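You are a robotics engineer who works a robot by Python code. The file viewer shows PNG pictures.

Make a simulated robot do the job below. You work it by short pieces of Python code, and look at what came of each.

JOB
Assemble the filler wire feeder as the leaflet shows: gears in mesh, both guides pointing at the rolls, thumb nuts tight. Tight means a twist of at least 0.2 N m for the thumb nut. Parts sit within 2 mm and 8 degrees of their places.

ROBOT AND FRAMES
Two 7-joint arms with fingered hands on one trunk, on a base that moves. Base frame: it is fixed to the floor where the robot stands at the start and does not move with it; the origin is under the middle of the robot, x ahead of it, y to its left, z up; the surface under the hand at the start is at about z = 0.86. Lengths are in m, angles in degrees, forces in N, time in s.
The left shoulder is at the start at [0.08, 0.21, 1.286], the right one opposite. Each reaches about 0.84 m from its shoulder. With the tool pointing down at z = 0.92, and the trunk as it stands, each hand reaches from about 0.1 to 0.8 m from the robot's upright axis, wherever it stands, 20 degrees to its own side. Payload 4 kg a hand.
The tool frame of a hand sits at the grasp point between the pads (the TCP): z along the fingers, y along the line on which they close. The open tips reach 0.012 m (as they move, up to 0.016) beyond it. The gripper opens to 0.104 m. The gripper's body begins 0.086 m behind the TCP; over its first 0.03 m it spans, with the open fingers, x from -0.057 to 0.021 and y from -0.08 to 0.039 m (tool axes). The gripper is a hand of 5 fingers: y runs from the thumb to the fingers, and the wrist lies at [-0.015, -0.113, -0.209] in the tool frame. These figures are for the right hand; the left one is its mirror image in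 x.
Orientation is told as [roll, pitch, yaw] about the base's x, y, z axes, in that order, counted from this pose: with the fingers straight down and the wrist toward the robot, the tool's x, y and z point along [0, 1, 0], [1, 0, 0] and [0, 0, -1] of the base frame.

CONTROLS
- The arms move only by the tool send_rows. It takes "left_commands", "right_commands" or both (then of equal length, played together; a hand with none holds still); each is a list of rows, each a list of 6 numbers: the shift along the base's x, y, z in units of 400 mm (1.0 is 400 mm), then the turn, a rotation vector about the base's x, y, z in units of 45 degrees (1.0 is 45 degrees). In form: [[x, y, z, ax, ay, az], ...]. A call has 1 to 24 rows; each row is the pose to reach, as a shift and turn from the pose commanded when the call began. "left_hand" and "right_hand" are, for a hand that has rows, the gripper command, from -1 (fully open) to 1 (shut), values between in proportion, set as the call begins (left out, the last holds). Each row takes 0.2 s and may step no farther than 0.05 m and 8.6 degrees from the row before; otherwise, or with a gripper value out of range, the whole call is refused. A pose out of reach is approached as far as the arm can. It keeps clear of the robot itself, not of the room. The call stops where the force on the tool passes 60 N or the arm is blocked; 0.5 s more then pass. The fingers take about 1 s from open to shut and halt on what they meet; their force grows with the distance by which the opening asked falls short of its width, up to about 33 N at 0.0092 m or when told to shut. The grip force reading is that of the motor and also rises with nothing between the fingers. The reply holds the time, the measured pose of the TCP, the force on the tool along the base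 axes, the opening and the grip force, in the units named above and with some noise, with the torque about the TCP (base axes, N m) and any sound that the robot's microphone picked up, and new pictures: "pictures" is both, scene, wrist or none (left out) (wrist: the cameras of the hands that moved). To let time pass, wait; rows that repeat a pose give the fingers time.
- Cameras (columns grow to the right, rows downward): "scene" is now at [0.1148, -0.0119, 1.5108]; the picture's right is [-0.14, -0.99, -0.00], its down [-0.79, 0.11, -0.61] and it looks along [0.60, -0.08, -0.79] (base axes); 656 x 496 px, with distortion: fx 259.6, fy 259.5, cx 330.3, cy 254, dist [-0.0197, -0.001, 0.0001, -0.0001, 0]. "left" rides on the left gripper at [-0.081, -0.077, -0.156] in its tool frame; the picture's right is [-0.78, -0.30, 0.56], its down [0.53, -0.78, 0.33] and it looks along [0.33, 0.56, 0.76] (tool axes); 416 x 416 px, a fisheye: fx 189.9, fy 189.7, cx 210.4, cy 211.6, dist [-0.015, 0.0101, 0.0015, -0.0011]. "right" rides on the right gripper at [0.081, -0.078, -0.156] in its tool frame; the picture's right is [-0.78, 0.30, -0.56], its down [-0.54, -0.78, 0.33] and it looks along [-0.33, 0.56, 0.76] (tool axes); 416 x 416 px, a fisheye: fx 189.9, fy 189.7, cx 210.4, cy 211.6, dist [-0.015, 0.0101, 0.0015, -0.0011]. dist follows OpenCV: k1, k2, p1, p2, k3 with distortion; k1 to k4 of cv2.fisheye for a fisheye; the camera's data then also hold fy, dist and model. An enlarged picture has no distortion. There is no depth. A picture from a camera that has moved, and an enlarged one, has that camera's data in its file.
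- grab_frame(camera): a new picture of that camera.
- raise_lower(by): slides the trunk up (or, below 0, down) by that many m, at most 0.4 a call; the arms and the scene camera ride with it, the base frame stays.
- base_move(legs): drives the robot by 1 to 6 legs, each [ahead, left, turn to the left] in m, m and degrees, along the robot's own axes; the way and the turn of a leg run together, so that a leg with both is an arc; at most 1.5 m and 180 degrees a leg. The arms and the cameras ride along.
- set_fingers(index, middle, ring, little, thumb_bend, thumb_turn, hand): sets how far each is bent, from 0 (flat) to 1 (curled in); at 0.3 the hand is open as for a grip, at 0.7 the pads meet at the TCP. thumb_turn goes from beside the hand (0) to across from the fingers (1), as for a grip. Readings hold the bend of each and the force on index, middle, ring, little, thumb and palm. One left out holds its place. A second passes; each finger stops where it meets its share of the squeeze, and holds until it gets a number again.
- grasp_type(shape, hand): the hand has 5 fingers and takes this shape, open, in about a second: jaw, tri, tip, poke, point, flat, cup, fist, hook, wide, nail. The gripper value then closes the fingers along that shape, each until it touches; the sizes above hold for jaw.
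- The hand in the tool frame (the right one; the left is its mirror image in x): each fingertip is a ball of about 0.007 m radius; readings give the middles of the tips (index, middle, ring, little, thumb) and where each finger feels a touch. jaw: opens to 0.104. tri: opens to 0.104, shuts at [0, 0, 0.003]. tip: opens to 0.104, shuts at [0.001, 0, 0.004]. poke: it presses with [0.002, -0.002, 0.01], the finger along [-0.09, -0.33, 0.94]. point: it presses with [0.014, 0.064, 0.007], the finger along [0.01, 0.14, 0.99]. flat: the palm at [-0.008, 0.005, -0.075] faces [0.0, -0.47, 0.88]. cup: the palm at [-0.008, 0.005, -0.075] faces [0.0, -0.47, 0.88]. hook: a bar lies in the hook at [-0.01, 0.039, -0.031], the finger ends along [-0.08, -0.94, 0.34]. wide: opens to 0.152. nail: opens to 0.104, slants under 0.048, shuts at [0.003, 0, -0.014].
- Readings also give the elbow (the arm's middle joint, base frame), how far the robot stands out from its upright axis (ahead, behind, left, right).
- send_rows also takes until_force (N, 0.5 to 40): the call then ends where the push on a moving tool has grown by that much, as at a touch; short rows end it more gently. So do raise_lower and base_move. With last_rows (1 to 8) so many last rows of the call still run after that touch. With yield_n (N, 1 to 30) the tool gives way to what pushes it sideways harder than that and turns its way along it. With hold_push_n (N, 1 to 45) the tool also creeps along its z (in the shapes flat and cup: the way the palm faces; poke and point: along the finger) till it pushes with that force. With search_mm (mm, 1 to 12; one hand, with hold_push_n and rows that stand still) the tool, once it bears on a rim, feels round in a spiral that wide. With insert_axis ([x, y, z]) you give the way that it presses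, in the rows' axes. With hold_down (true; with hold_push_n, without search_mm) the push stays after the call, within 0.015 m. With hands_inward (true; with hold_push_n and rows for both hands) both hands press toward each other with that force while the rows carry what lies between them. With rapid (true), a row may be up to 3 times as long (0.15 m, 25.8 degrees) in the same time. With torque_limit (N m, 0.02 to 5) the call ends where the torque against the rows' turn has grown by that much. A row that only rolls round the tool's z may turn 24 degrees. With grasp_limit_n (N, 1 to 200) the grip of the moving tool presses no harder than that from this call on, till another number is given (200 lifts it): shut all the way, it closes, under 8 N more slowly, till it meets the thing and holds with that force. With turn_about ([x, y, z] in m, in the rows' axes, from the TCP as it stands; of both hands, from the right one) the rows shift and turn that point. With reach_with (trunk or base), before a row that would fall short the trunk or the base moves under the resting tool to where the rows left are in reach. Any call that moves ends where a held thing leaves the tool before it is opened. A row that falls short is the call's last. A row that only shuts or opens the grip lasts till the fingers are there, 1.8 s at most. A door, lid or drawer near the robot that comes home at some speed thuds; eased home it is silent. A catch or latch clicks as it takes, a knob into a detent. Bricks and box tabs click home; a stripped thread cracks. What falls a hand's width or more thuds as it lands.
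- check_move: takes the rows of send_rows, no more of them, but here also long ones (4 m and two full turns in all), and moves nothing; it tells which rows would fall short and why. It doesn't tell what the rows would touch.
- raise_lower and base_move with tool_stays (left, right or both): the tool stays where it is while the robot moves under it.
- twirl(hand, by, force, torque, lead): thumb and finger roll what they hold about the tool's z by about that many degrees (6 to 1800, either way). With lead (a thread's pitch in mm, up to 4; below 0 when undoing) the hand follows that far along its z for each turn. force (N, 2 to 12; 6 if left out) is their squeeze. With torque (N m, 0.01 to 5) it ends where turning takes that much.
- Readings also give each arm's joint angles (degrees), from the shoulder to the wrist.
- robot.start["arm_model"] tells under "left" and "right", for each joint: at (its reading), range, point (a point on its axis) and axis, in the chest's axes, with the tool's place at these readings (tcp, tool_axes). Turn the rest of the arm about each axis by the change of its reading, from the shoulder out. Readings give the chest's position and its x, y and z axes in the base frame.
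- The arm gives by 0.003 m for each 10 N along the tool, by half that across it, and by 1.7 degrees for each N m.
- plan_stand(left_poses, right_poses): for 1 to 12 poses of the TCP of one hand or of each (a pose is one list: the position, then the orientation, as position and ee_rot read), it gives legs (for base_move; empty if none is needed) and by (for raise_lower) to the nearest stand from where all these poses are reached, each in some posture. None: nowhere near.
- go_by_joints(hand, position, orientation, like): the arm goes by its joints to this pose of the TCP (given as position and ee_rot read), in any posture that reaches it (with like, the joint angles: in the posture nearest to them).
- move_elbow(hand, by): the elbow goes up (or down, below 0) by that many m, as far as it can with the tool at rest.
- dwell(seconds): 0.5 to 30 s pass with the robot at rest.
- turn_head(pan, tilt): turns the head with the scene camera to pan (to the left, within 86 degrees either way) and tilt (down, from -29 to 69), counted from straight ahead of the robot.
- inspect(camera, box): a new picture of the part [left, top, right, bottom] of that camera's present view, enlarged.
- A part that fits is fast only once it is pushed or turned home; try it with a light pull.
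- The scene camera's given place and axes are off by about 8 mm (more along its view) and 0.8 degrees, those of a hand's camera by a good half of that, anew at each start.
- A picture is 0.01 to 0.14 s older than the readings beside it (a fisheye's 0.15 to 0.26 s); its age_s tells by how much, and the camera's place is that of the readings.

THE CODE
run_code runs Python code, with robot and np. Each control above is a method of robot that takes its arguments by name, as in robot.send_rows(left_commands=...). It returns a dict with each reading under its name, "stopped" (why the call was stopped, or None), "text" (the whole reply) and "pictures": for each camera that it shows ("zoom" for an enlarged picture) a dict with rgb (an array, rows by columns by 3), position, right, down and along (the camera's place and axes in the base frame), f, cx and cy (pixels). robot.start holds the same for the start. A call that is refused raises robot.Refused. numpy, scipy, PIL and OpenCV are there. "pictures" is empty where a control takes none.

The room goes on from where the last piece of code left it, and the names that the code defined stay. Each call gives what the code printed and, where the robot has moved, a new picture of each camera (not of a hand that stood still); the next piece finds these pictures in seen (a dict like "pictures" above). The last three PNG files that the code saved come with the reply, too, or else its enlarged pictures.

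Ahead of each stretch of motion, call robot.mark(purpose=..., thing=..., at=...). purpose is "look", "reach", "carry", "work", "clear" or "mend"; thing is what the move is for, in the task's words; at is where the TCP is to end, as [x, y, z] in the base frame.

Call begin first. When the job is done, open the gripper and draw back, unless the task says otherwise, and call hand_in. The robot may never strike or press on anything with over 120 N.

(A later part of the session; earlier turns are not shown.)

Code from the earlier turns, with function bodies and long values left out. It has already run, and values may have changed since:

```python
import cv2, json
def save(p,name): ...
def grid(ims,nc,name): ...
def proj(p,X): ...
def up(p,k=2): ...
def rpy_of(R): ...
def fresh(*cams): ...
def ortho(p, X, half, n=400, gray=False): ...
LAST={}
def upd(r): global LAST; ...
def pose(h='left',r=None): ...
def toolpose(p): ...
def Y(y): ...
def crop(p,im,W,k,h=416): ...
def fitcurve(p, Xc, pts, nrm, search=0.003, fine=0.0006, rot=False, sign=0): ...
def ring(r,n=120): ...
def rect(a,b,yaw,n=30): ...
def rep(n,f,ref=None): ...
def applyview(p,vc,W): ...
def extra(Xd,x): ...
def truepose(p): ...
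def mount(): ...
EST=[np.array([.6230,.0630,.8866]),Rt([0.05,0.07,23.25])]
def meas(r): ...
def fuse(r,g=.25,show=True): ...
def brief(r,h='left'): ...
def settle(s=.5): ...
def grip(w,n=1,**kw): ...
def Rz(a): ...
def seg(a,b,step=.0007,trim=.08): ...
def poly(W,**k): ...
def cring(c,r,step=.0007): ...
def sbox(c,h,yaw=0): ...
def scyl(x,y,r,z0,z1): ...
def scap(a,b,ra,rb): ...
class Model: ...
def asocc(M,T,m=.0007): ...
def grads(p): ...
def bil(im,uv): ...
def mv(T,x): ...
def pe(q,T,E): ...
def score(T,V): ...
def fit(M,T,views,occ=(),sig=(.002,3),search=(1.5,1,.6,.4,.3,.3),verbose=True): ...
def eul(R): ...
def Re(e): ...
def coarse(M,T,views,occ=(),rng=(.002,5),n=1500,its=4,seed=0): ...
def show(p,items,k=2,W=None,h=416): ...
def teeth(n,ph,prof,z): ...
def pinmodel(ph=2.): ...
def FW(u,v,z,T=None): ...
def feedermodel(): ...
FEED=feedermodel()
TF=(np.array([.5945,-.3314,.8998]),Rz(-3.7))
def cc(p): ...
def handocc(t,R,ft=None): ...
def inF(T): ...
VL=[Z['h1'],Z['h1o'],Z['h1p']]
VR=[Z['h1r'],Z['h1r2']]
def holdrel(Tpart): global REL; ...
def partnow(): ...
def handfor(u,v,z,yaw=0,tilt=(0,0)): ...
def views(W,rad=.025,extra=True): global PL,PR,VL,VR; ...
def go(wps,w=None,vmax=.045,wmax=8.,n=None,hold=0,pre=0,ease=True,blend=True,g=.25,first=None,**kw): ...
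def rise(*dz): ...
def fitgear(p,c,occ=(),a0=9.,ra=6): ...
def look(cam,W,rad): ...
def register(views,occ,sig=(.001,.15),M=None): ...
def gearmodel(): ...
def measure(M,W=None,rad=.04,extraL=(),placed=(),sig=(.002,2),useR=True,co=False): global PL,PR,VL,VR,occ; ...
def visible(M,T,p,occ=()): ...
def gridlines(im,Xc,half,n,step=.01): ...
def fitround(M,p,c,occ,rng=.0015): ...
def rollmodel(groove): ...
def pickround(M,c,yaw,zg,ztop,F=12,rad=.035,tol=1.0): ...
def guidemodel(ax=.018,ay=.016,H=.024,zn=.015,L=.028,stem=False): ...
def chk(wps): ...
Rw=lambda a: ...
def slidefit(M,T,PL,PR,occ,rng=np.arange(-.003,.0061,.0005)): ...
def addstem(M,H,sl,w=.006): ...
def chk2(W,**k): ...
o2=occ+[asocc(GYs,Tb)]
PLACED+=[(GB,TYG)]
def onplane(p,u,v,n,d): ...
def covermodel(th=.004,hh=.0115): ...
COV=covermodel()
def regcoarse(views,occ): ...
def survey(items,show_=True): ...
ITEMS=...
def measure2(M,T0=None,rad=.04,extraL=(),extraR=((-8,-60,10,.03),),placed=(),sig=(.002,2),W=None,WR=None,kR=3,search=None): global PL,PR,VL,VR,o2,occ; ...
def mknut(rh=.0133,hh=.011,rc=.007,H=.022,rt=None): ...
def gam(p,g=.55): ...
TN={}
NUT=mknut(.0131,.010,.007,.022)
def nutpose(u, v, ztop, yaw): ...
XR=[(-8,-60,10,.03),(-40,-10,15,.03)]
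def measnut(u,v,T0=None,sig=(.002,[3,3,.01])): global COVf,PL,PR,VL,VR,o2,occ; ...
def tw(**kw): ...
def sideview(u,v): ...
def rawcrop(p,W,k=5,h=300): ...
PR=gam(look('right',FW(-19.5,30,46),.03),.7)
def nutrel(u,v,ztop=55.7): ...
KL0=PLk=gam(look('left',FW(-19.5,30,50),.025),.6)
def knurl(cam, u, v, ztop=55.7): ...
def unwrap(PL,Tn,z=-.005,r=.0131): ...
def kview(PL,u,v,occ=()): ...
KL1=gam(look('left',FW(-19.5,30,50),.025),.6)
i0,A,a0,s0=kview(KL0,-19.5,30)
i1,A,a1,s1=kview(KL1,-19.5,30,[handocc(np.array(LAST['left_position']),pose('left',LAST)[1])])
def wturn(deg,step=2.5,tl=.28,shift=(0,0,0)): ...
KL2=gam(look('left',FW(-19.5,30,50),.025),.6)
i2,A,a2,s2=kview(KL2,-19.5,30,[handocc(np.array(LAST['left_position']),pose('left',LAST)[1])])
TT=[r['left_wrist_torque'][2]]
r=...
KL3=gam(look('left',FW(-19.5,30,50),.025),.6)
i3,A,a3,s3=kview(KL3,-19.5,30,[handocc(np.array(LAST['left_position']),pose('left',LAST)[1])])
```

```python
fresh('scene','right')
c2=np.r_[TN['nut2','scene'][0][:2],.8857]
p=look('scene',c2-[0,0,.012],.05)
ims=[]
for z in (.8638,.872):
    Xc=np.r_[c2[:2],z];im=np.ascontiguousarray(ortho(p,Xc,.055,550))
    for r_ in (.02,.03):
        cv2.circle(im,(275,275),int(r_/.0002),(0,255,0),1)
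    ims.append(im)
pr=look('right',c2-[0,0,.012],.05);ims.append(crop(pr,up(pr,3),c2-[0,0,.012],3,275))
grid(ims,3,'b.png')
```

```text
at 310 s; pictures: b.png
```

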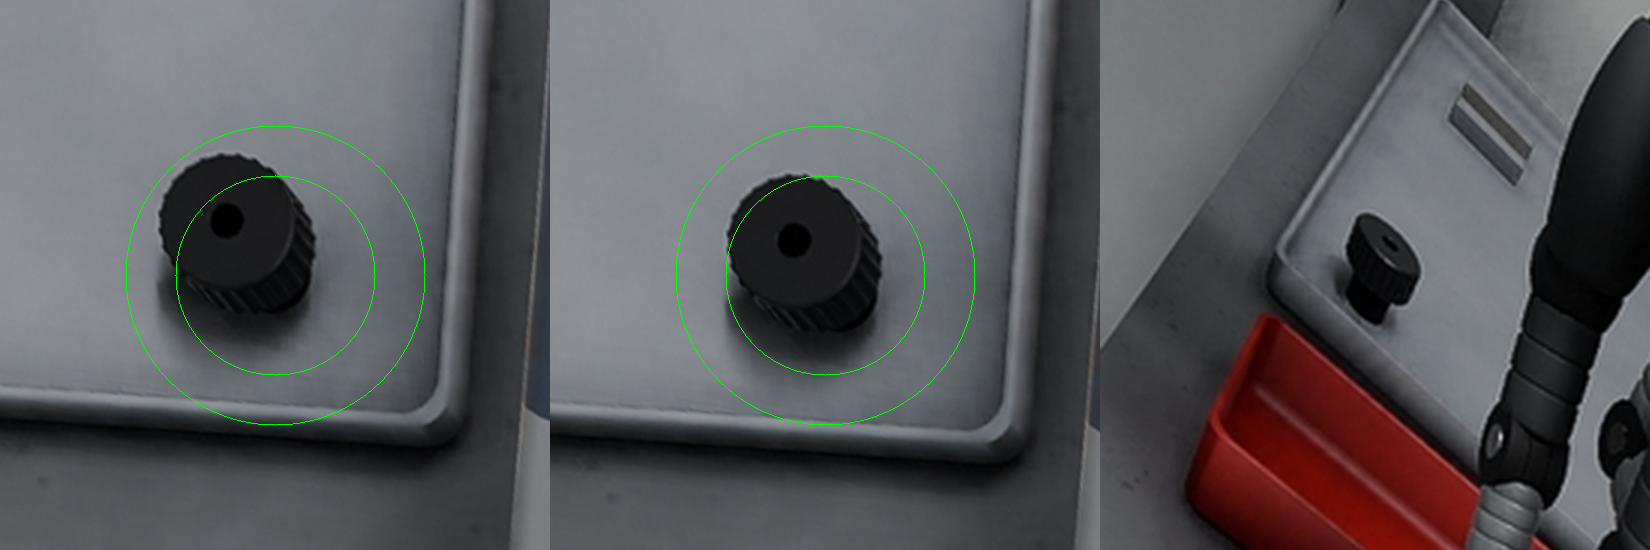

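```python
m,Rm,a,b=meas(LAST);EST[0]=m.copy();EST[1]=Y(-59.5);print(m,rpy_of(Rm))
TN1=(FW(-19.5,30,55.7),np.eye(3));PLACED.append((NUT,TN1));ITEMS['nutFL']=(NUT,TN1)
robot.mark(purpose='clear',thing='thumb nut',at=(EST[0]+[0,0,.035]).round(4).tolist())
r=go([(EST[0]+[0,0,.035],EST[1])],w=.029,pre=2,first=rise(.003,.012),vmax=.025,ease=False)
robot.mark(purpose='reach',thing='thumb nut',at=np.r_[c2[:2],.8847].round(4).tolist())
Wn=[(np.array([.565,-.2,.995]),Y(-50)),(np.r_[c2[0],c2[1]-.02,.96],Y(-32)),(np.r_[c2[:2],.906],Y(-30))]
chk2(Wn,vmax=.045)
r=go(Wn,vmax=.045,w=.037)
t,R=settle();fresh('left');occ=[handocc(t,R)]
PL=gam(look('left',c2,.035));Tr=fitround(NUT,[PL],c2,occ,rng=.003)
save(show(PL,[(NUT,Tr,occ,(0,255,0))],1),'p.png')
out=survey(ITEMS)
```

```text
[ 0.57789544 -0.29857365  0.95384   ] [  0.1428722   -0.15889286 -58.84051916]
t 312.0 stop None pos [0.5773, -0.2998, 0.9903] rot [0.1, -0.2, -59.5] F [-0.3, 0.1, -0.1] T [-0.04, 0.04, -0.02] w 0.0311 ff [0.1, 0.0, 0.0] q [-42, 30, 24, 96, 12, -95, -38] cz 1.2863
   est [ 577.9  -298.57  988.84] [  0.    0.  -59.5] cam-est [ 1.  -0.5  1.2] read-est [-0.6 -1.2  1.5] rot [-0.08 -0.17  0.08]
10 every row is in reach
t 315.1 stop None pos [0.5266, 0.002, 0.9034] rot [0.3, 0.0, -30.2] F [0.1, 0.7, 0.5] T [0.0, -0.01, 0.01] w 0.0378 ff [0.0, 0.1, 0.0] q [-18, 3, 46, 109, 29, -90, -54] cz 1.2873
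   est [526.33   3.64 906.  ] [  0.   0. -30.] cam-est [ 0.3 -1.5 -2.4] read-est [ 0.3 -1.6 -2.6] rot [ 0.19 -0.15 -0.14]
   F mean [0.42, -0.03, -0.26] T [0.04, -0.01, 0.01]
   est [526.41   3.25 905.38] [  0.06  -0.01 -30.03] cam-est [ 0.3 -1.1 -1.6] read-est [ 0.3 -1.3 -1.9] rot [ 0.14 -0.12 -0.1 ]
fit [526.86   4.36 885.69] [-0.02  0.06 -0.  ] sd [0.04 0.03 0.05] [0.1  0.09 0.01] ['197/220 0.10']
in tool [ 1.39 -0.39 19.26]
fit [ 594.34 -331.36  900.  ] [ 0.04 -0.02 -3.61] sd [0.15 0.04 0.26] [0.1  0.12 0.06] ['463/480 0.18']
fit [ 594.25 -332.89  900.84] [ 0.1  -0.09 -3.79] sd [0.1  0.35 0.24] [0.09 0.1  0.05] ['301/328 0.20', '305/328 0.21', '307/328 0.24']
pinion [-45.99  -0.37  21.85] [0.83 0.33 0.05]
gearL [-19.41  30.41  14.4 ] [ 0.03 -1.02 31.18]
gearR [-19.7  -29.96  14.05] [ 0.11 -0.42 22.83]
redL [-19.05  30.07  27.98] [1.16 0.29 3.7 ]
redR [-19.46 -29.93  28.02] [ 1.17 -0.43  3.7 ]
greyL [19.39 29.67 28.35] [0.7  0.56 3.7 ]
greyR [ 19.46 -29.75  28.02] [ 1.34 -0.16  3.7 ]
blue [ 0.37 74.3  35.76] [  -1.56    0.78 -178.43]
yellow [ -0.01 -74.61  35.42] [2.47 0.51 1.33]
cover [-0.13 -0.46 33.93] [ 0.44 -0.26 -0.38]
nutFL [-19.28  29.6   55.35] [ 0.56 -0.07  3.7 ]
at 316 s; pictures: scene, left, p.png, s.png
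```

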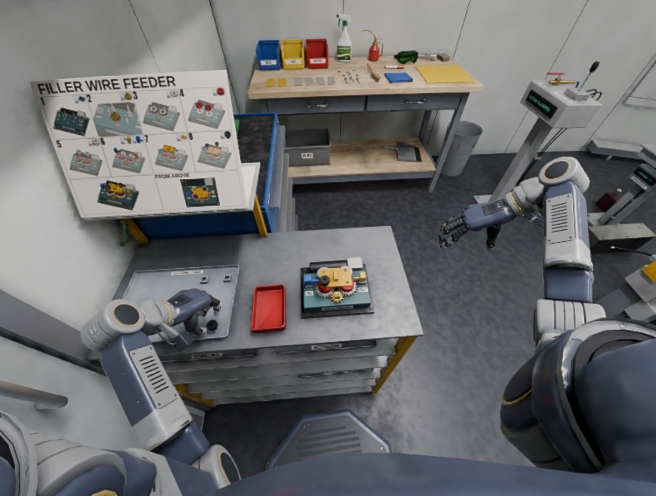

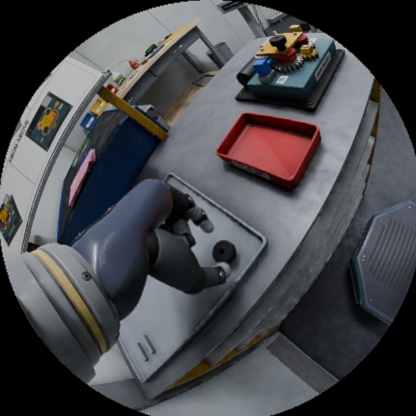

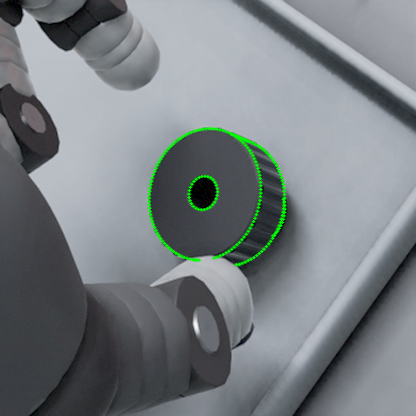

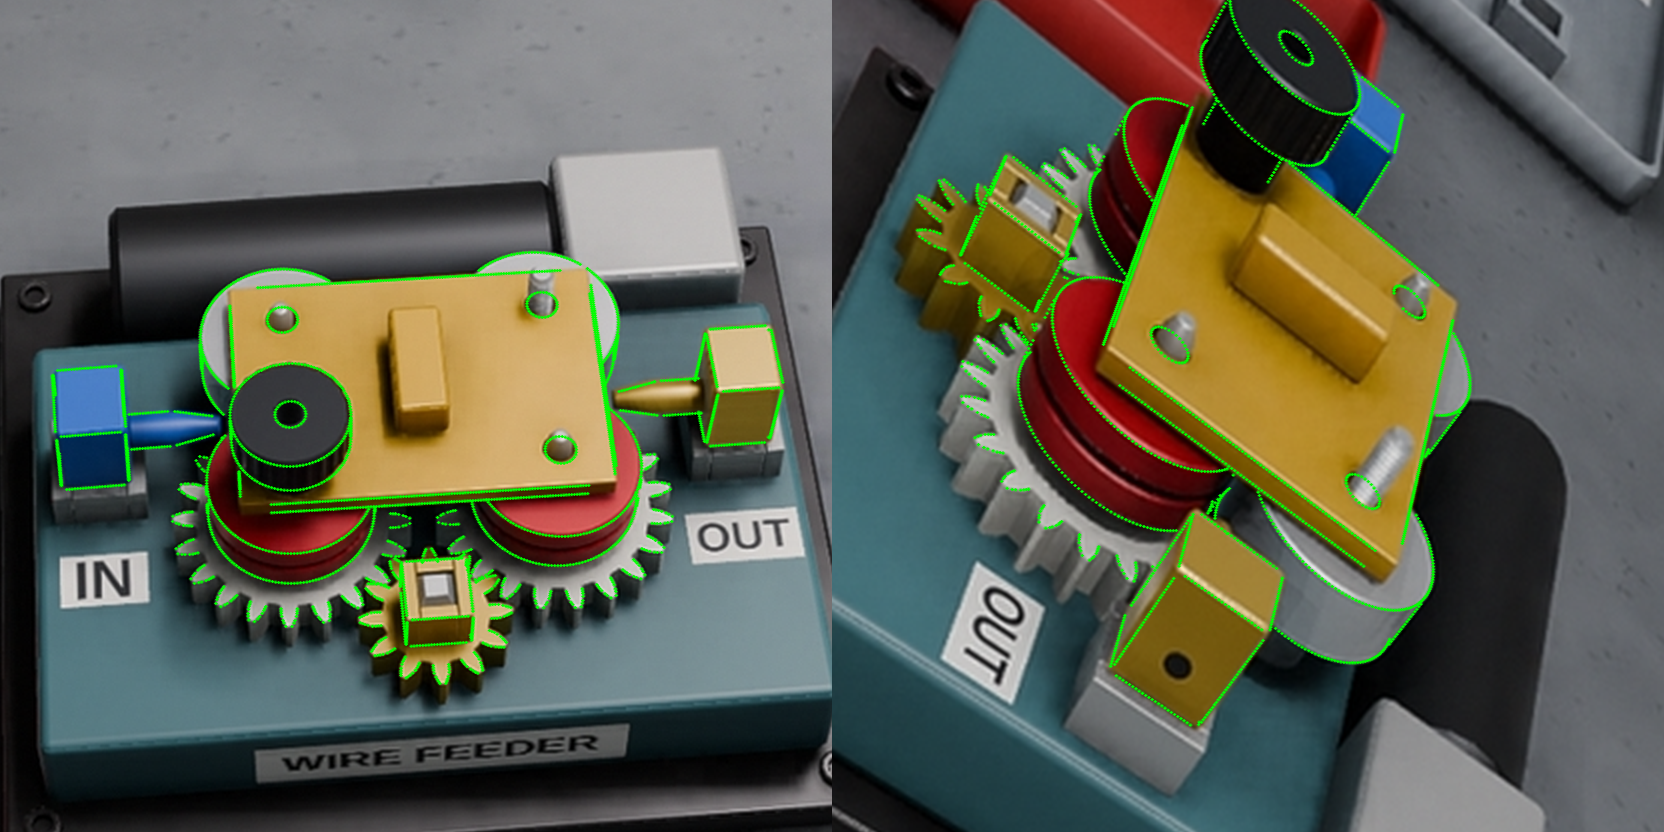

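```python
TCOV=out['cover'];PLACED[-2]=(COV,TCOV);ITEMS['cover']=(COV,TCOV)
EST[0]=EST[0]-[0,0,.0006]
occ=[handocc(*EST)];PL=gam(look('left',c2,.035));Tr=fitround(NUT,[PL],c2,occ,rng=.002)
Th=pickround(NUT,Tr[0],-30,.8848,.8857,F=10,tol=1.0)
print(LAST['left_finger forces'],LAST.get('left_touch'),LAST['left_fingertips'])
```

```text
fit [526.53   4.27 885.69] [-0.02  0.04 -0.  ] sd [0.04 0.03 0.05] [0.1  0.09 0.01] ['200/219 0.11']
in tool [ 1.14 -0.63 18.66]
t 317.2 stop None pos [0.5258, 0.0029, 0.8867] rot [0.3, 0.0, -30.2] F [0.0, -0.6, -1.0] T [0.0, 0.0, 0.01] w 0.0378 ff [0.0, 0.1, 0.0] q [-18, 1, 46, 107, 30, -86, -55] cz 1.2873
   est [526.53   4.27 884.8 ] [  0.   0. -30.] cam-est [-0.3 -2.2  2.7] read-est [-0.7 -1.4  1.9] rot [ 0.2  -0.15 -0.14]
   F mean [0.04, -0.11, 0.16] T [0.0, -0.03, -0.04]
   est [526.4    3.83 885.37] [  0.06  -0.01 -30.03] cam-est [-0.1 -1.6  2.4] read-est [-0.5 -0.7  1.6] rot [ 0.16 -0.13 -0.09]
fit [526.56   3.14 885.7 ] [-0.03  0.03 -0.  ] sd [0.04 0.03 0.05] [0.09 0.09 0.01] ['205/251 0.11']
in tool [-0.22  0.4   0.18]
t 319.9 stop None pos [0.5258, 0.0031, 0.8869] rot [0.3, 0.0, -30.2] F [1.0, -0.3, -0.1] T [-0.01, 0.05, 0.01] w 0.0228 ff [8.4, 0.1, 8.6] q [-18, 1, 46, 107, 30, -86, -55] cz 1.2873
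   | left_mean force: [-0.23, -0.07, 0.2]
   | left_touch: [[0.0006, 0.0107, 0.0038], -, -, -, [-0.0016, -0.0147, 0.0022]]
   est [526.32   3.53 885.87] [  0.11  -0.02 -30.06] cam-est [-0.2 -1.3  1.8] read-est [-0.5 -0.4  1. ] rot [ 0.12 -0.1  -0.07]
   tips [-0.0011, 0.0155, 0.004] [-0.0016, -0.0195, 0.0034]
fit [525.98   3.39 885.83] [-2.01  0.33 -0.01] sd [0.15 0.05 0.22] [0.27 0.23 0.01] ['142/160 0.08']
held in tool [-0.06 -0.26  0.4 ]
[8.4, 0.1, 0.1, 0.1, 8.6, 0.0] [[0.0006, 0.0107, 0.0038], None, None, None, [-0.0016, -0.0147, 0.0022]] [[-0.0011, 0.0155, 0.004], [0.0094, -0.0029, -0.0574], [0.0245, -0.0064, -0.065], [0.0366, -0.0067, -0.07], [-0.0016, -0.0195, 0.0034]]
at 320 s; pictures: scene, left, p.png
```

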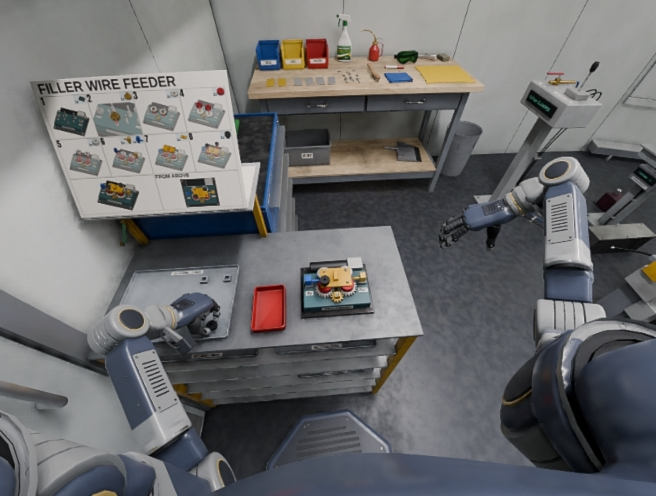

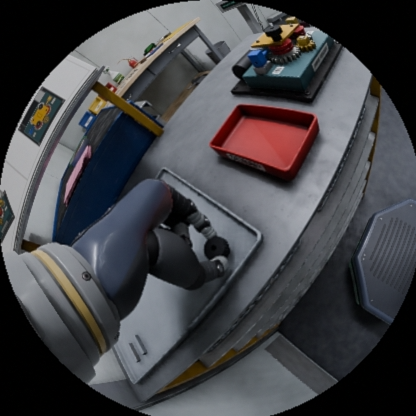

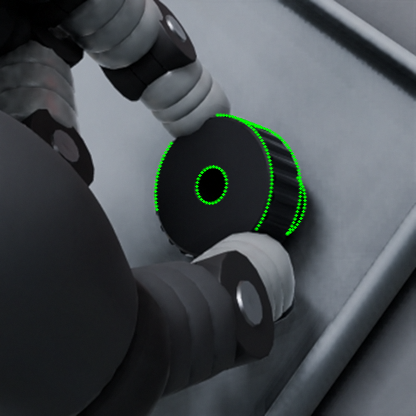

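```python
YW=20
REL=(REL[0]+[0,0,.0008],REL[1])
H=nutpose(19.5,-30,73,YW);print(H[0])
robot.mark(purpose='carry',thing='thumb nut',at=nutpose(19.5,-30,59,YW)[0].round(4).tolist())
p0=EST[0].copy()
Wc=[(p0+[0.003,-.01,.065],Y(-27)),(np.array([.575,-.17,1.005]),Y(-5)),(H[0]+[-.002,.012,.03],Y(YW-2)),H]
chk2(Wc,vmax=.04)
r=go(Wc,vmax=.04,first=rise(.004,.014))
print(r['left_finger forces'],r.get('left_touch'))
t,R=settle();fresh('left')
XL=[(-30,-70,10,.05),(-45,0,15,.04),(0,-75,10,.04)]
def measnut(u,v,T0=None,sig=(.002,[3,3,.01])):
    global VL,VR,PL,PR,occ,o2
    Tp=partnow() if T0 is None else T0;t,R=EST;W=Tp[0]-[0,0,.011]
    PL=gam(look('left',W,.035),.7);PR=gam(look('right',W,.03),.7)
    oh=[handocc(t,R)];occ=oh+[asocc(*a) for a in PLACED];o2=occ+[asocc(NUT,Tp,.003)]
    VL=[PL]+[look('left',FW(*a[:3]),a[3]) for a in XL];VR=[PR]+[look('right',FW(*a[:3]),a[3]) for a in XR]
    a,Ra=toolpose(PL)
    regcoarse(VL,o2);fx=PL['fix'];tcp=fx[0]@a+fx[1];regcoarse(VR,o2)
    T0=(Tp[0]+(tcp-t),Tp[1]) if T0 is None else Tp
    Ta=fit(NUT,T0,[PL],occ,sig=sig);print('left only',inF(Ta))
    Tb=fit(NUT,Ta,[PL,PR],occ,sig=sig);print('both',inF(Tb),'predicted',inF(Tp))
    for nm,T in (('left',Ta),('both',Tb)): print('  collar end',nm,inF((T[0]+T[1]@[0,0,-.022],T[1]))[0])
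    print('  TCP in feeder',inF((tcp,np.eye(3)))[0])
    oc=oh+[asocc(NUT,Tb,.001)]
    it=[(NUT,Tb,occ,(0,255,0)),(FEED,TF,o2,(255,0,0)),(COV,TCOV,oc,(0,200,255))]
    grid([show(PL,it),show(PR,it,4,W-[0,0,.005])],2,'a.png')
    return Tb,tcp
Tb,tcp=measnut(19.5,-30)
```

```text
[ 0.61171992 -0.36179647  0.97398065]
13 every row is in reach
t 324.0 stop None pos [0.6131, -0.3632, 0.9745] rot [-0.4, -0.2, 19.7] F [-0.4, 0.9, -0.4] T [0.02, -0.01, -0.01] w 0.0227 ff [8.4, 0.0, 8.3] q [-59, 42, 18, 72, -45, -92, 54] cz 1.2856
   | left_touch: [[0.0005, 0.0105, 0.0039], -, -, -, [-0.0009, -0.0144, 0.0024]]
   est [ 611.72 -361.8   973.98] [ 0.  0. 20.] cam-est [-0.2 -2.5  0.7] read-est [ 1.4 -1.4  0.5] rot [-0.29 -0.26 -0.21]
[8.4, 0.0, 0.1, 0.0, 8.3, 0.1] [[0.0005, 0.0105, 0.0039], None, None, None, [-0.0009, -0.0144, 0.0024]]
   F mean [0.07, -0.28, -0.36] T [-0.05, -0.02, 0.01]
   est [ 611.86 -362.29  974.13] [-0.09 -0.04 19.95] cam-est [-0.4 -2.   0.4] read-est [ 1.2 -0.9  0.4] rot [-0.22 -0.2  -0.16]
fit [ 594.45 -331.43  899.77] [ 0.02  0.1  -3.79] sd [0.07 0.07 0.19] [0.11 0.11 0.06] ['3/3 0.15', '201/228 0.12', '34/34 0.12', '179/222 0.09']
fit [ 594.41 -332.48  900.43] [-0.14 -0.15 -3.82] sd [0.1  0.36 0.25] [0.08 0.11 0.06] ['282/298 0.24', '291/298 0.19', '289/298 0.22']
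fit [ 610.93 -363.23  973.45] [-2.29 -0.01 49.98] sd [0.11 0.19 0.32] [0.18 0.33 0.01] ['149/160 0.08']
left only (array([ 18.45, -30.7 ,  73.65]), array([-2.29, -0.01, 53.68]))
fit [ 611.45 -363.62  973.6 ] [-0.15  0.06 49.98] sd [0.05 0.06 0.07] [0.18 0.25 0.01] ['125/158 0.08', '199/206 0.20']
both (array([ 18.99, -31.06,  73.8 ]), array([-0.15,  0.06, 53.68])) predicted (array([ 19.24, -30.23,  73.23]), array([-2.3 ,  0.45, 53.68]))
  collar end left [ 19.16 -31.22  51.67]
  collar end both [ 19.03 -31.12  51.81]
  TCP in feeder [ 18.9  -30.82  74.11]
at 325 s; pictures: scene, left, a.png
```

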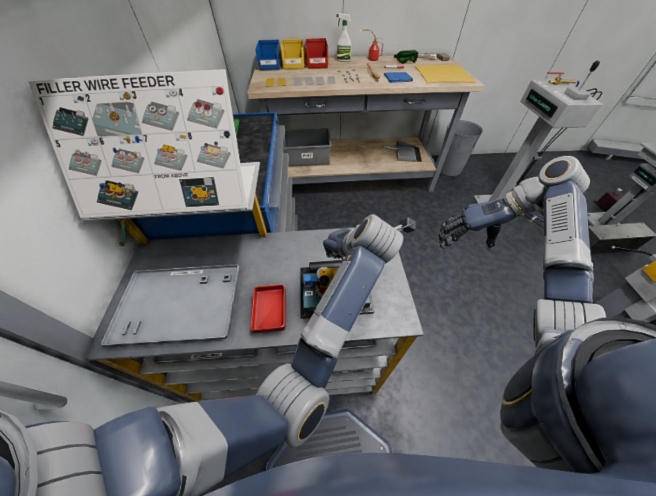

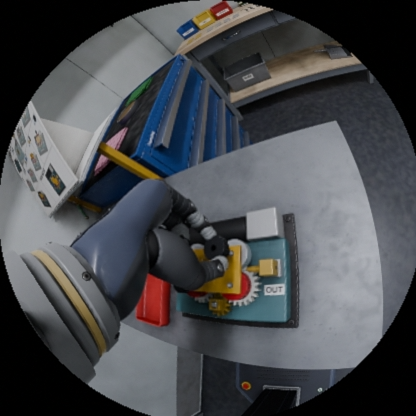

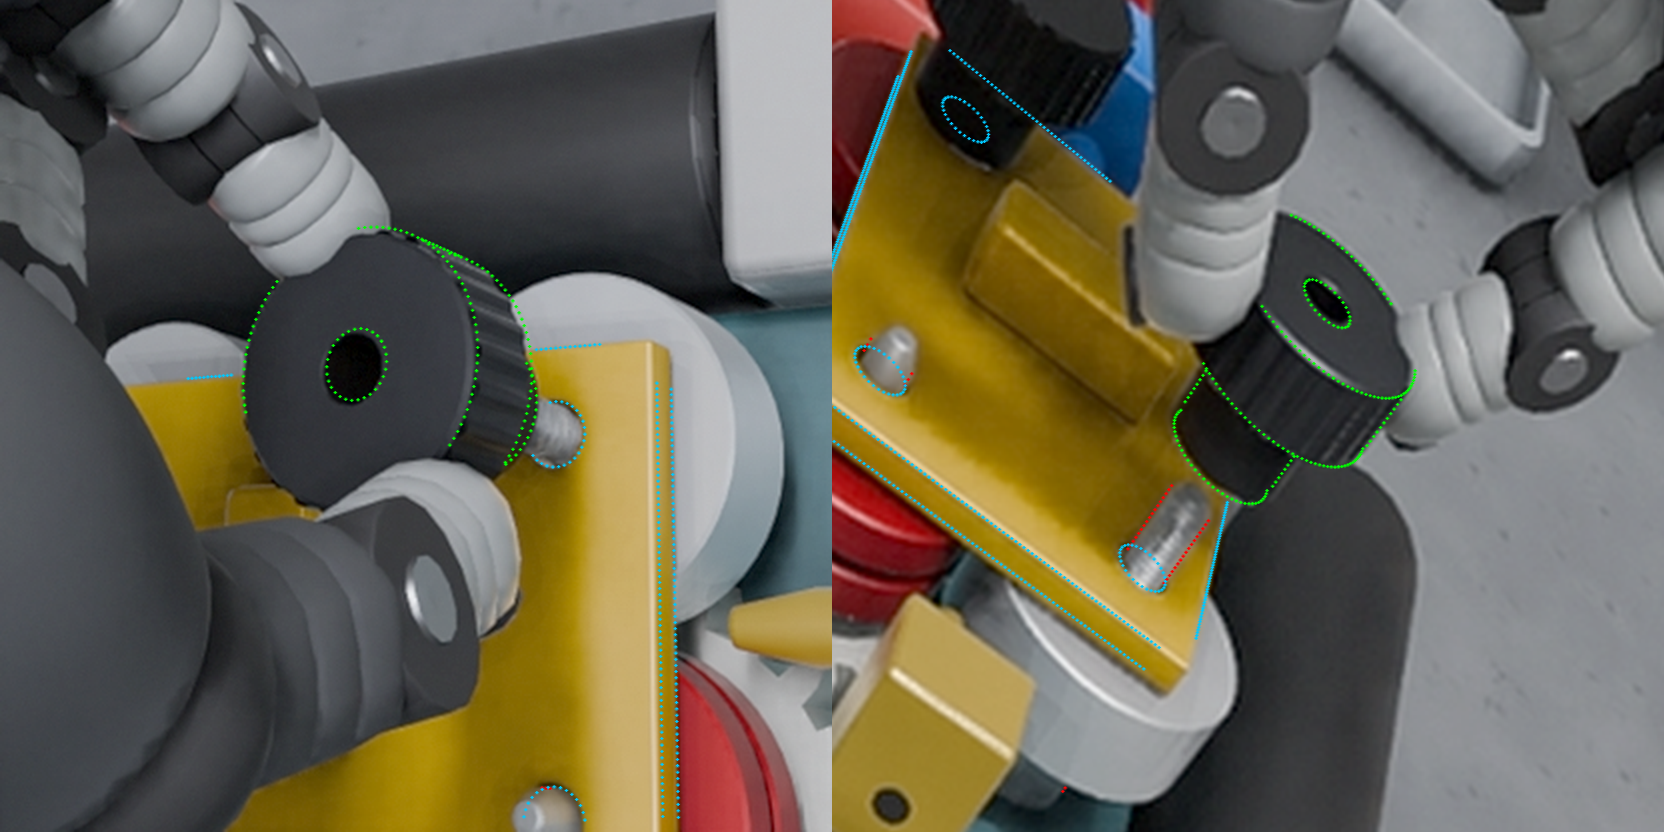

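```python
d=TF[1]@np.array([.45,1.1,0])*1e-3
p1=EST[0]+d;z0=EST[0][2];zn0=73.7
r=go([(p1+[0,0,-.0168],Y(YW))],first=[(p1+[0,0,-.003],Y(YW))],n=6,ease=False,until_force=3)
print(r['left_finger forces'],r.get('left_touch'))
t,R=settle();fresh('left');print('nut top about',zn0+(t[2]-z0)*1e3)
Tb,tcp=measnut(19.5,-30,T0=(FW(19.5,-30,zn0+(t[2]-z0)*1e3),np.eye(3)))
```

```text
t 326.6 stop stopped in row 7 (left hand): the force on the tool changed by as much as was asked; the commanded pose now lies on the row's line, as far along as the tool got pos [0.6122, -0.3631, 0.9604] rot [-0.3, -0.2, 20.2] F [2.4, -2.1, 0.3] T [0.0, -0.02, -0.01] w 0.0228 ff [9.6, 0.0, 7.9] q [-59, 41, 18, 72, -44, -90, 55] cz 1.2856
   | left_touch: [[-0.0004, 0.0114, 0.0041], -, -, -, [-0.0013, -0.0131, 0.002]]
   | stopped in row 7 (left hand): the force on the tool changed by as much as was asked; the commanded pose now lies on the row's line, as far along as the tool got
   est [ 612.49 -361.59  957.43] [ 0.  0. 20.] cam-est [-0.  -0.3  2.7] read-est [-0.3 -1.5  3. ] rot [-0.23 -0.28  0.2 ]
[9.6, 0.0, 0.0, 0.0, 7.9, 0.0] [[-0.0004, 0.0114, 0.0041], None, None, None, [-0.0013, -0.0131, 0.002]]
   F mean [2.08, -2.36, -0.04] T [0.01, 0.02, 0.0]
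   est [ 611.98 -362.17  960.17] [ 0.  0. 20.] cam-est [0.4 0.5 0.1] read-est [ 0.2 -0.7  0.3] rot [-0.24 -0.27  0.14]
nut top about 59.63486431609856
fit [ 594.43 -331.46  899.75] [-0.04  0.11 -3.76] sd [0.07 0.07 0.17] [0.11 0.1  0.06] ['3/3 0.11', '191/229 0.13', '35/35 0.12', '172/222 0.08']
fit [ 594.45 -332.1   900.18] [-0.12 -0.17 -3.74] sd [0.1  0.39 0.24] [0.09 0.11 0.07] ['253/267 0.20', '259/267 0.19', '254/267 0.22']
fit [ 611.6  -362.85  959.79] [-1.01  0.36 -0.  ] sd [0.11 0.2  0.34] [0.21 0.33 0.01] ['146/159 0.09']
left only (array([ 19.1 , -30.28,  59.99]), array([-1.01,  0.36,  3.7 ]))
fit [ 611.91 -362.29  958.8 ] [-1.61 -0.55 -0.  ] sd [0.04 0.06 0.07] [0.17 0.25 0.01] ['150/159 0.10', '189/203 0.17']
both (array([ 19.37, -29.7 ,  59.  ]), array([-1.61, -0.55,  3.7 ])) predicted (array([ 19.5 , -30.  ,  59.63]), array([0. , 0. , 3.7]))
  collar end left [ 18.98 -30.68  37.99]
  collar end both [ 19.62 -30.3   37.01]
  TCP in feeder [ 18.79 -29.04  59.18]
at 327 s; pictures: scene, left, a.png
```

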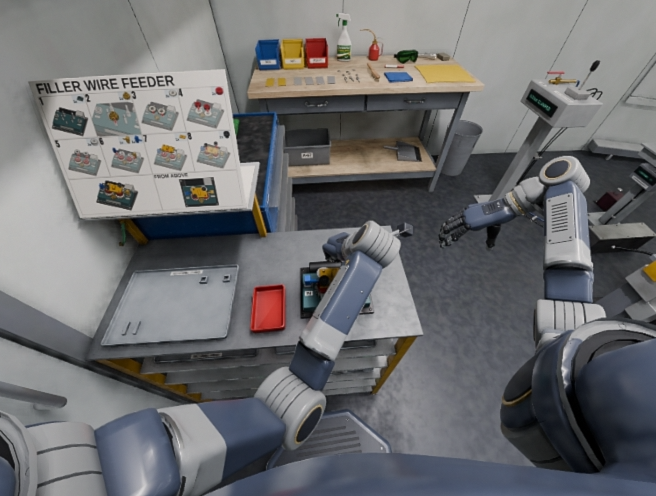

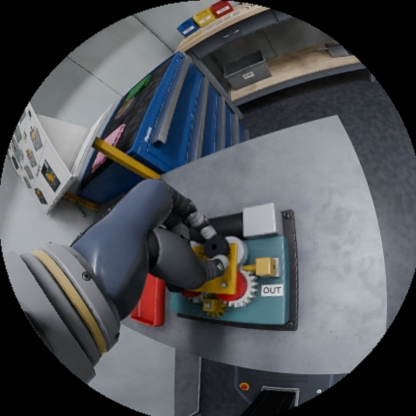

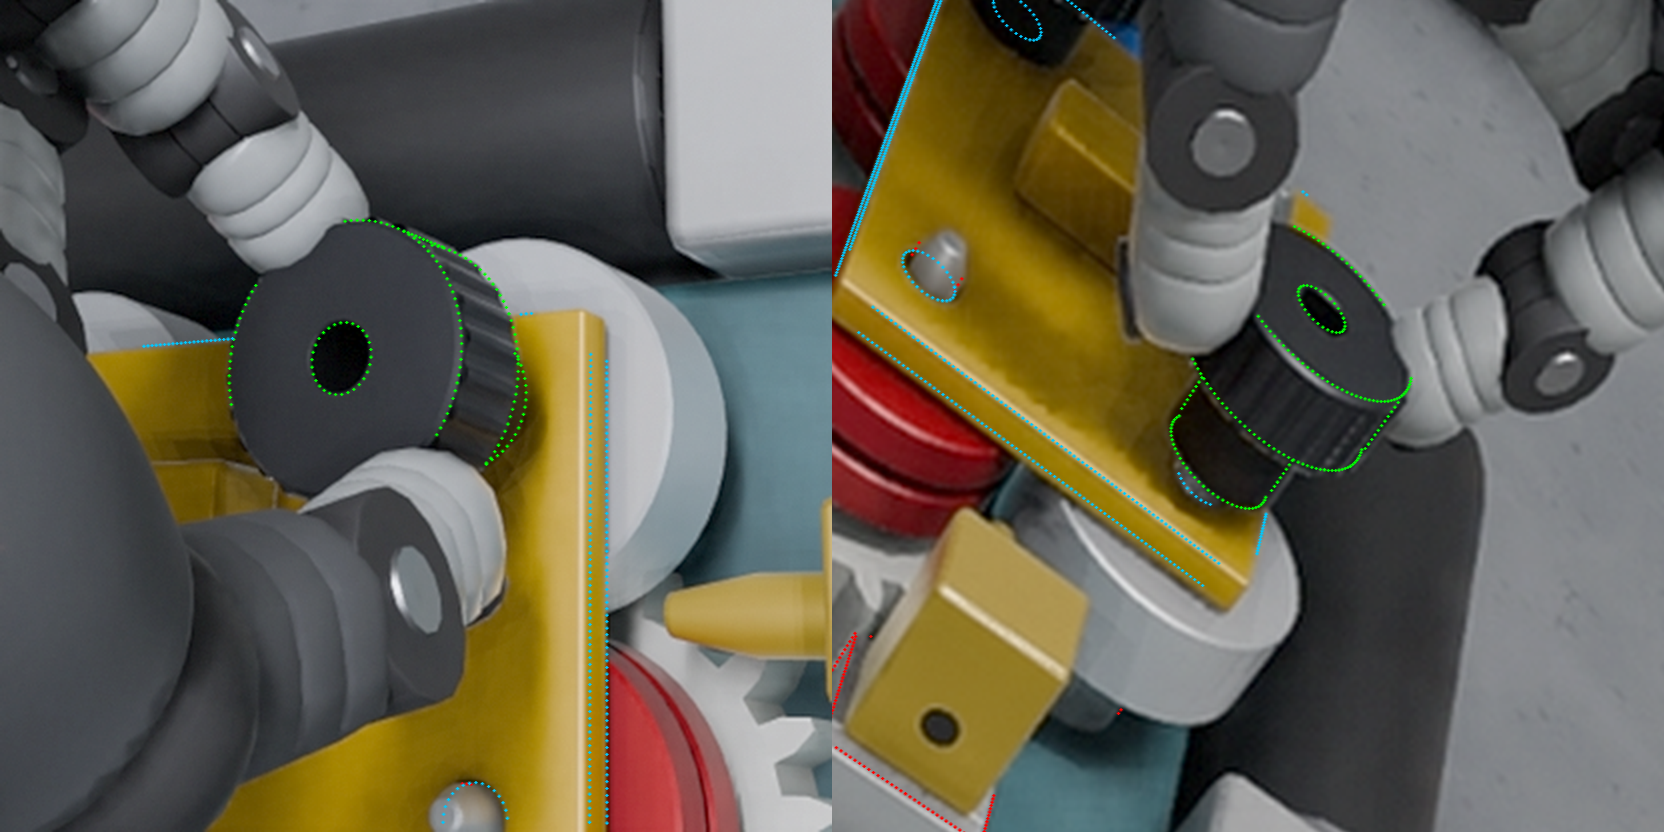

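```python
robot.mark(purpose='work',thing='thumb nut',at=(EST[0]-[0,0,.004]).round(4).tolist())
r=go([(EST[0]+[.0006,-.0008,-.0007],Y(YW))],n=1)
PR0=PR
r=tw(by=960,lead=1,force=7)
m,Rm,a,b=meas(r);EST[0]=m.copy()
fresh('left','right')
Tb,tcp=measnut(19.5,-30,T0=(FW(19.5,-30,56.5),np.eye(3)))
```

```text
t 327.6 stop None pos [0.6123, -0.3636, 0.9601] rot [-0.2, -0.2, 20.2] F [0.2, -1.6, 1.8] T [0.04, 0.01, 0.0] w 0.023 ff [9.3, 0.0, 9.0] q [-59, 41, 18, 71, -44, -90, 55] cz 1.2864
   | left_touch: [[0.0002, 0.0123, 0.0038], -, -, -, [-0.0009, -0.0127, 0.0015]]
   est [ 612.58 -362.97  959.47] [ 0.  0. 20.] cam-est [0.3 0.  0.1] read-est [-0.3 -0.6  0.6] rot [-0.17 -0.28  0.17]
time: 381.1
left_position: [0.6123, -0.3613, 0.9567]
left_ee_rot: [-0.2, -0.2, 20.2]
left_contact_force: [-0.7, -0.6, 0.1]
left_wrist_torque: [-0.01, -0.02, 0.01]
left_grip_width: 0.0305
left_grip_force: 0.0
left_shape: tip
left_bend: [0.59, 0.95, 0.98, 0.99, 0.57, 1.0]
left_finger forces: [0.0, 0.0, 0.0, 0.1, 0.0, 0.0]
left_fingertips: [[0.0005, 0.0208, 0.0045], [0.0091, -0.0027, -0.0507], [0.024, -0.0065, -0.0594], [0.0366, -0.0066, -0.0645], [0.0008, -0.0232, 0.0041]]
left_joint angles: [-59.0, 40.6, 18.0, 71.3, -44.3, -89.7, 55.6]
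left_elbow: [0.285, -0.2054, 1.0459]
fingers rolled: 960.0
strokes: 27
fit [ 594.48 -331.48  899.9 ] [-0.05  0.12 -3.78] sd [0.07 0.07 0.18] [0.11 0.12 0.06] ['195/226 0.12', '32/32 0.16', '181/222 0.08']
fit [ 594.4  -332.34  900.43] [-0.07 -0.14 -3.79] sd [0.1  0.4  0.25] [0.09 0.12 0.07] ['264/268 0.20', '261/268 0.19', '259/268 0.23']
fit [ 611.91 -362.57  955.21] [-1.1   0.42 -0.  ] sd [0.08 0.15 0.26] [0.19 0.29 0.01] ['208/235 0.09']
left only (array([ 19.38, -29.98,  55.41]), array([-1.1 ,  0.42,  3.7 ]))
fit [ 612.26 -361.9   954.17] [0.36 0.25 0.  ] sd [0.03 0.06 0.07] [0.19 0.25 0.01] ['192/215 0.08', '206/215 0.19']
both (array([ 19.7 , -29.29,  54.37]), array([0.36, 0.25, 3.7 ])) predicted (array([ 19.5, -30. ,  56.5]), array([0. , 0. , 3.7]))
  collar end left [ 19.25 -30.41  33.41]
  collar end both [ 19.59 -29.15  32.37]
  TCP in feeder [ 18.7  -28.52  55.8 ]
at 381 s; pictures: scene, left, a.png
```

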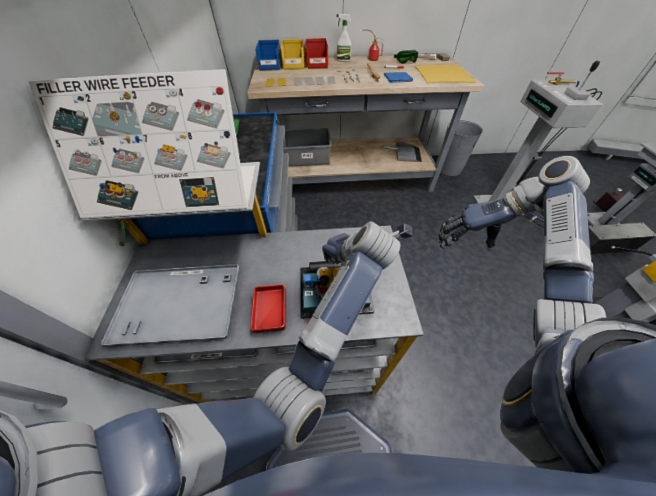

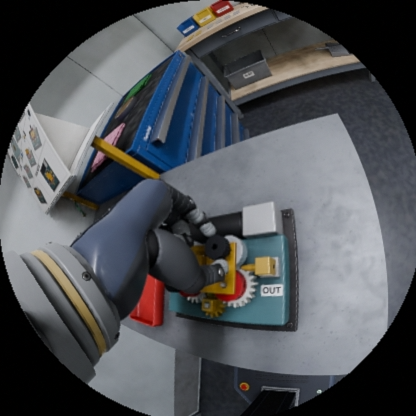

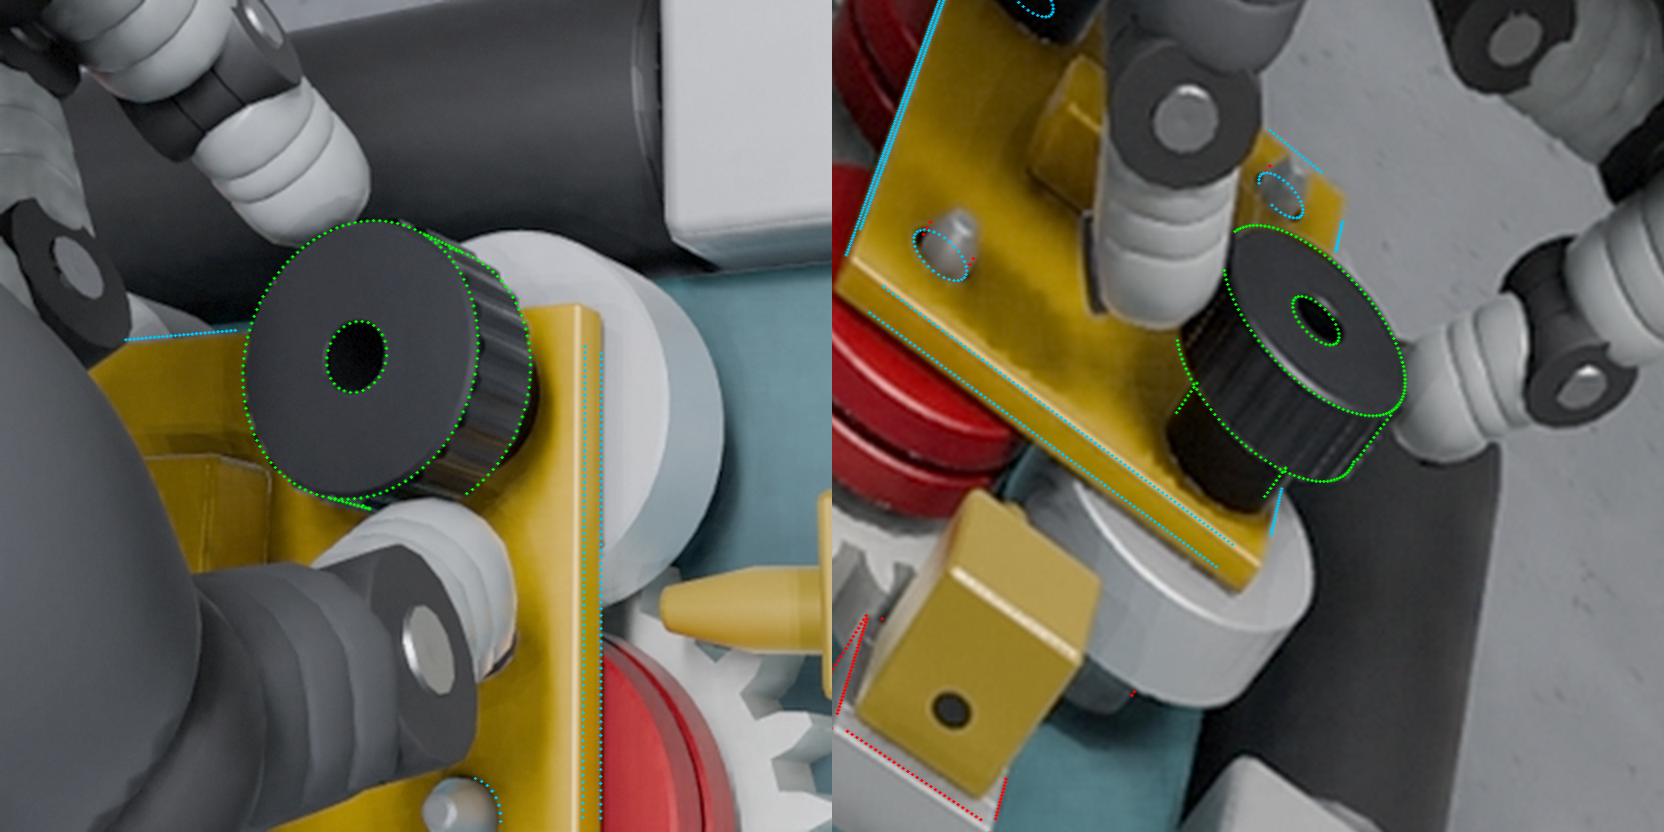

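```python
W=FW(19.5,-30,42)
grid([rawcrop(PR0,W,6,350),rawcrop(PR,W,6,350)],2,'b.png')
def zfit(p,u,v,z0,occ=()):
    T=fit(NUT,(FW(u,v,z0),np.eye(3)),[p],occ,sig=([.0007,.00005,.002],[.1,.1,.01]),verbose=False);return inF(T)[0]
for p,z in ((PR0,59),(PR,55.5)): print(zfit(p,19.5,-30,z,[handocc(*EST)]))
pf=look('right',FW(-19.5,30,45),.03);pf['fix']=PR['fix'];print('FL',zfit(gam(pf,.7),-19.5,30,55.5,[handocc(*EST)]))
```

```text
[ 19.78 -29.98  58.58]
[ 19.85 -29.98  54.83]
FL [-19.47  30.    55.45]
at 381 s; pictures: b.png
```

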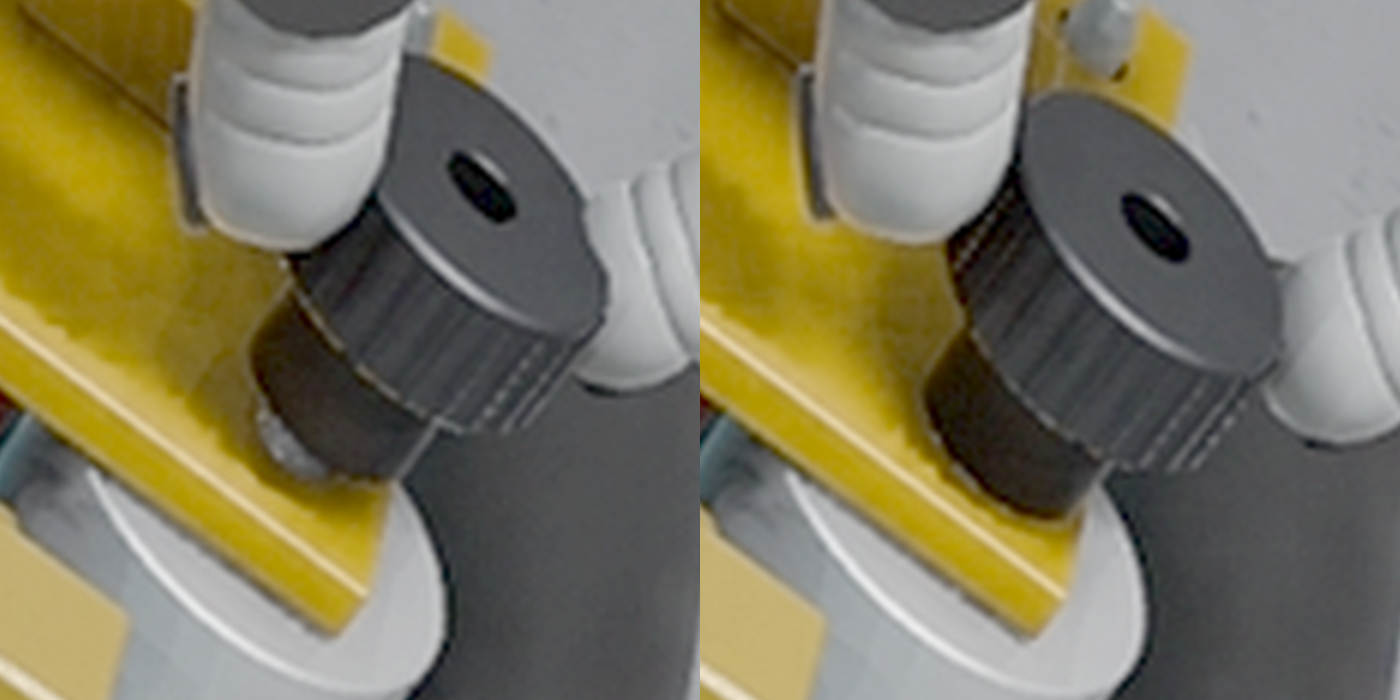

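```python
PR0=PR
r=tw(by=180,lead=1,force=11)
m,Rm,a,b=meas(r);EST[0]=m.copy()
fresh('left','right')
Tb,tcp=measnut(19.5,-30,T0=(FW(19.5,-30,55.3),np.eye(3)))
print(zfit(PR,19.5,-30,55.3,[handocc(*EST)]))
grid([rawcrop(PR0,W,6,300),rawcrop(PR,W,6,300)],2,'b.png')
```

```text
time: 400.1
left_position: [0.6126, -0.3608, 0.9589]
left_ee_rot: [-0.2, -0.2, 20.2]
left_contact_force: [0.4, 0.0, 0.5]
left_mean force: [-0.19, 0.06, 0.04]
left_wrist_torque: [0.01, 0.01, 0.0]
left_grip_width: 0.0301
left_grip_force: 0.1
left_shape: tip
left_bend: [0.58, 0.96, 0.97, 0.98, 0.57, 1.0]
left_finger forces: [0.0, 0.1, 0.0, 0.0, 0.1, 0.1]
left_fingertips: [[-0.0004, 0.0223, 0.0045], [0.0083, -0.0028, -0.0524], [0.0256, -0.0072, -0.0583], [0.0369, -0.0073, -0.0641], [-0.0002, -0.0233, 0.003]]
left_joint angles: [-59.0, 40.6, 18.0, 71.4, -44.3, -89.7, 55.5]
left_elbow: [0.285, -0.2054, 1.0459]
fingers rolled: 184.0
strokes: 8
fit [ 594.46 -331.52  899.92] [-0.02  0.13 -3.77] sd [0.07 0.07 0.18] [0.11 0.11 0.05] ['3/3 0.08', '193/229 0.12', '35/35 0.15', '177/222 0.08']
fit [ 594.47 -332.54  900.37] [-0.17 -0.19 -3.84] sd [0.1  0.39 0.25] [0.09 0.12 0.07] ['260/267 0.24', '261/267 0.19', '253/267 0.23']
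fit [ 612.   -362.21  954.53] [-0.79  0.36 -0.  ] sd [0.11 0.21 0.36] [0.27 0.35 0.01] ['166/182 0.08']
left only (array([ 19.45, -29.62,  54.73]), array([-0.79,  0.36,  3.7 ]))
fit [ 612.16 -362.06  954.26] [0.21 0.81 0.01] sd [0.03 0.06 0.08] [0.2  0.27 0.01] ['169/184 0.09', '187/204 0.23']
both (array([ 19.6 , -29.46,  54.46]), array([0.21, 0.81, 3.71])) predicted (array([ 19.5, -30. ,  55.3]), array([0. , 0. , 3.7]))
  collar end left [ 19.33 -29.93  32.73]
  collar end both [ 19.28 -29.4   32.46]
  TCP in feeder [ 18.59 -28.69  56.68]
[ 19.9  -29.98  54.8 ]
at 400 s; pictures: scene, a.png, b.png
```

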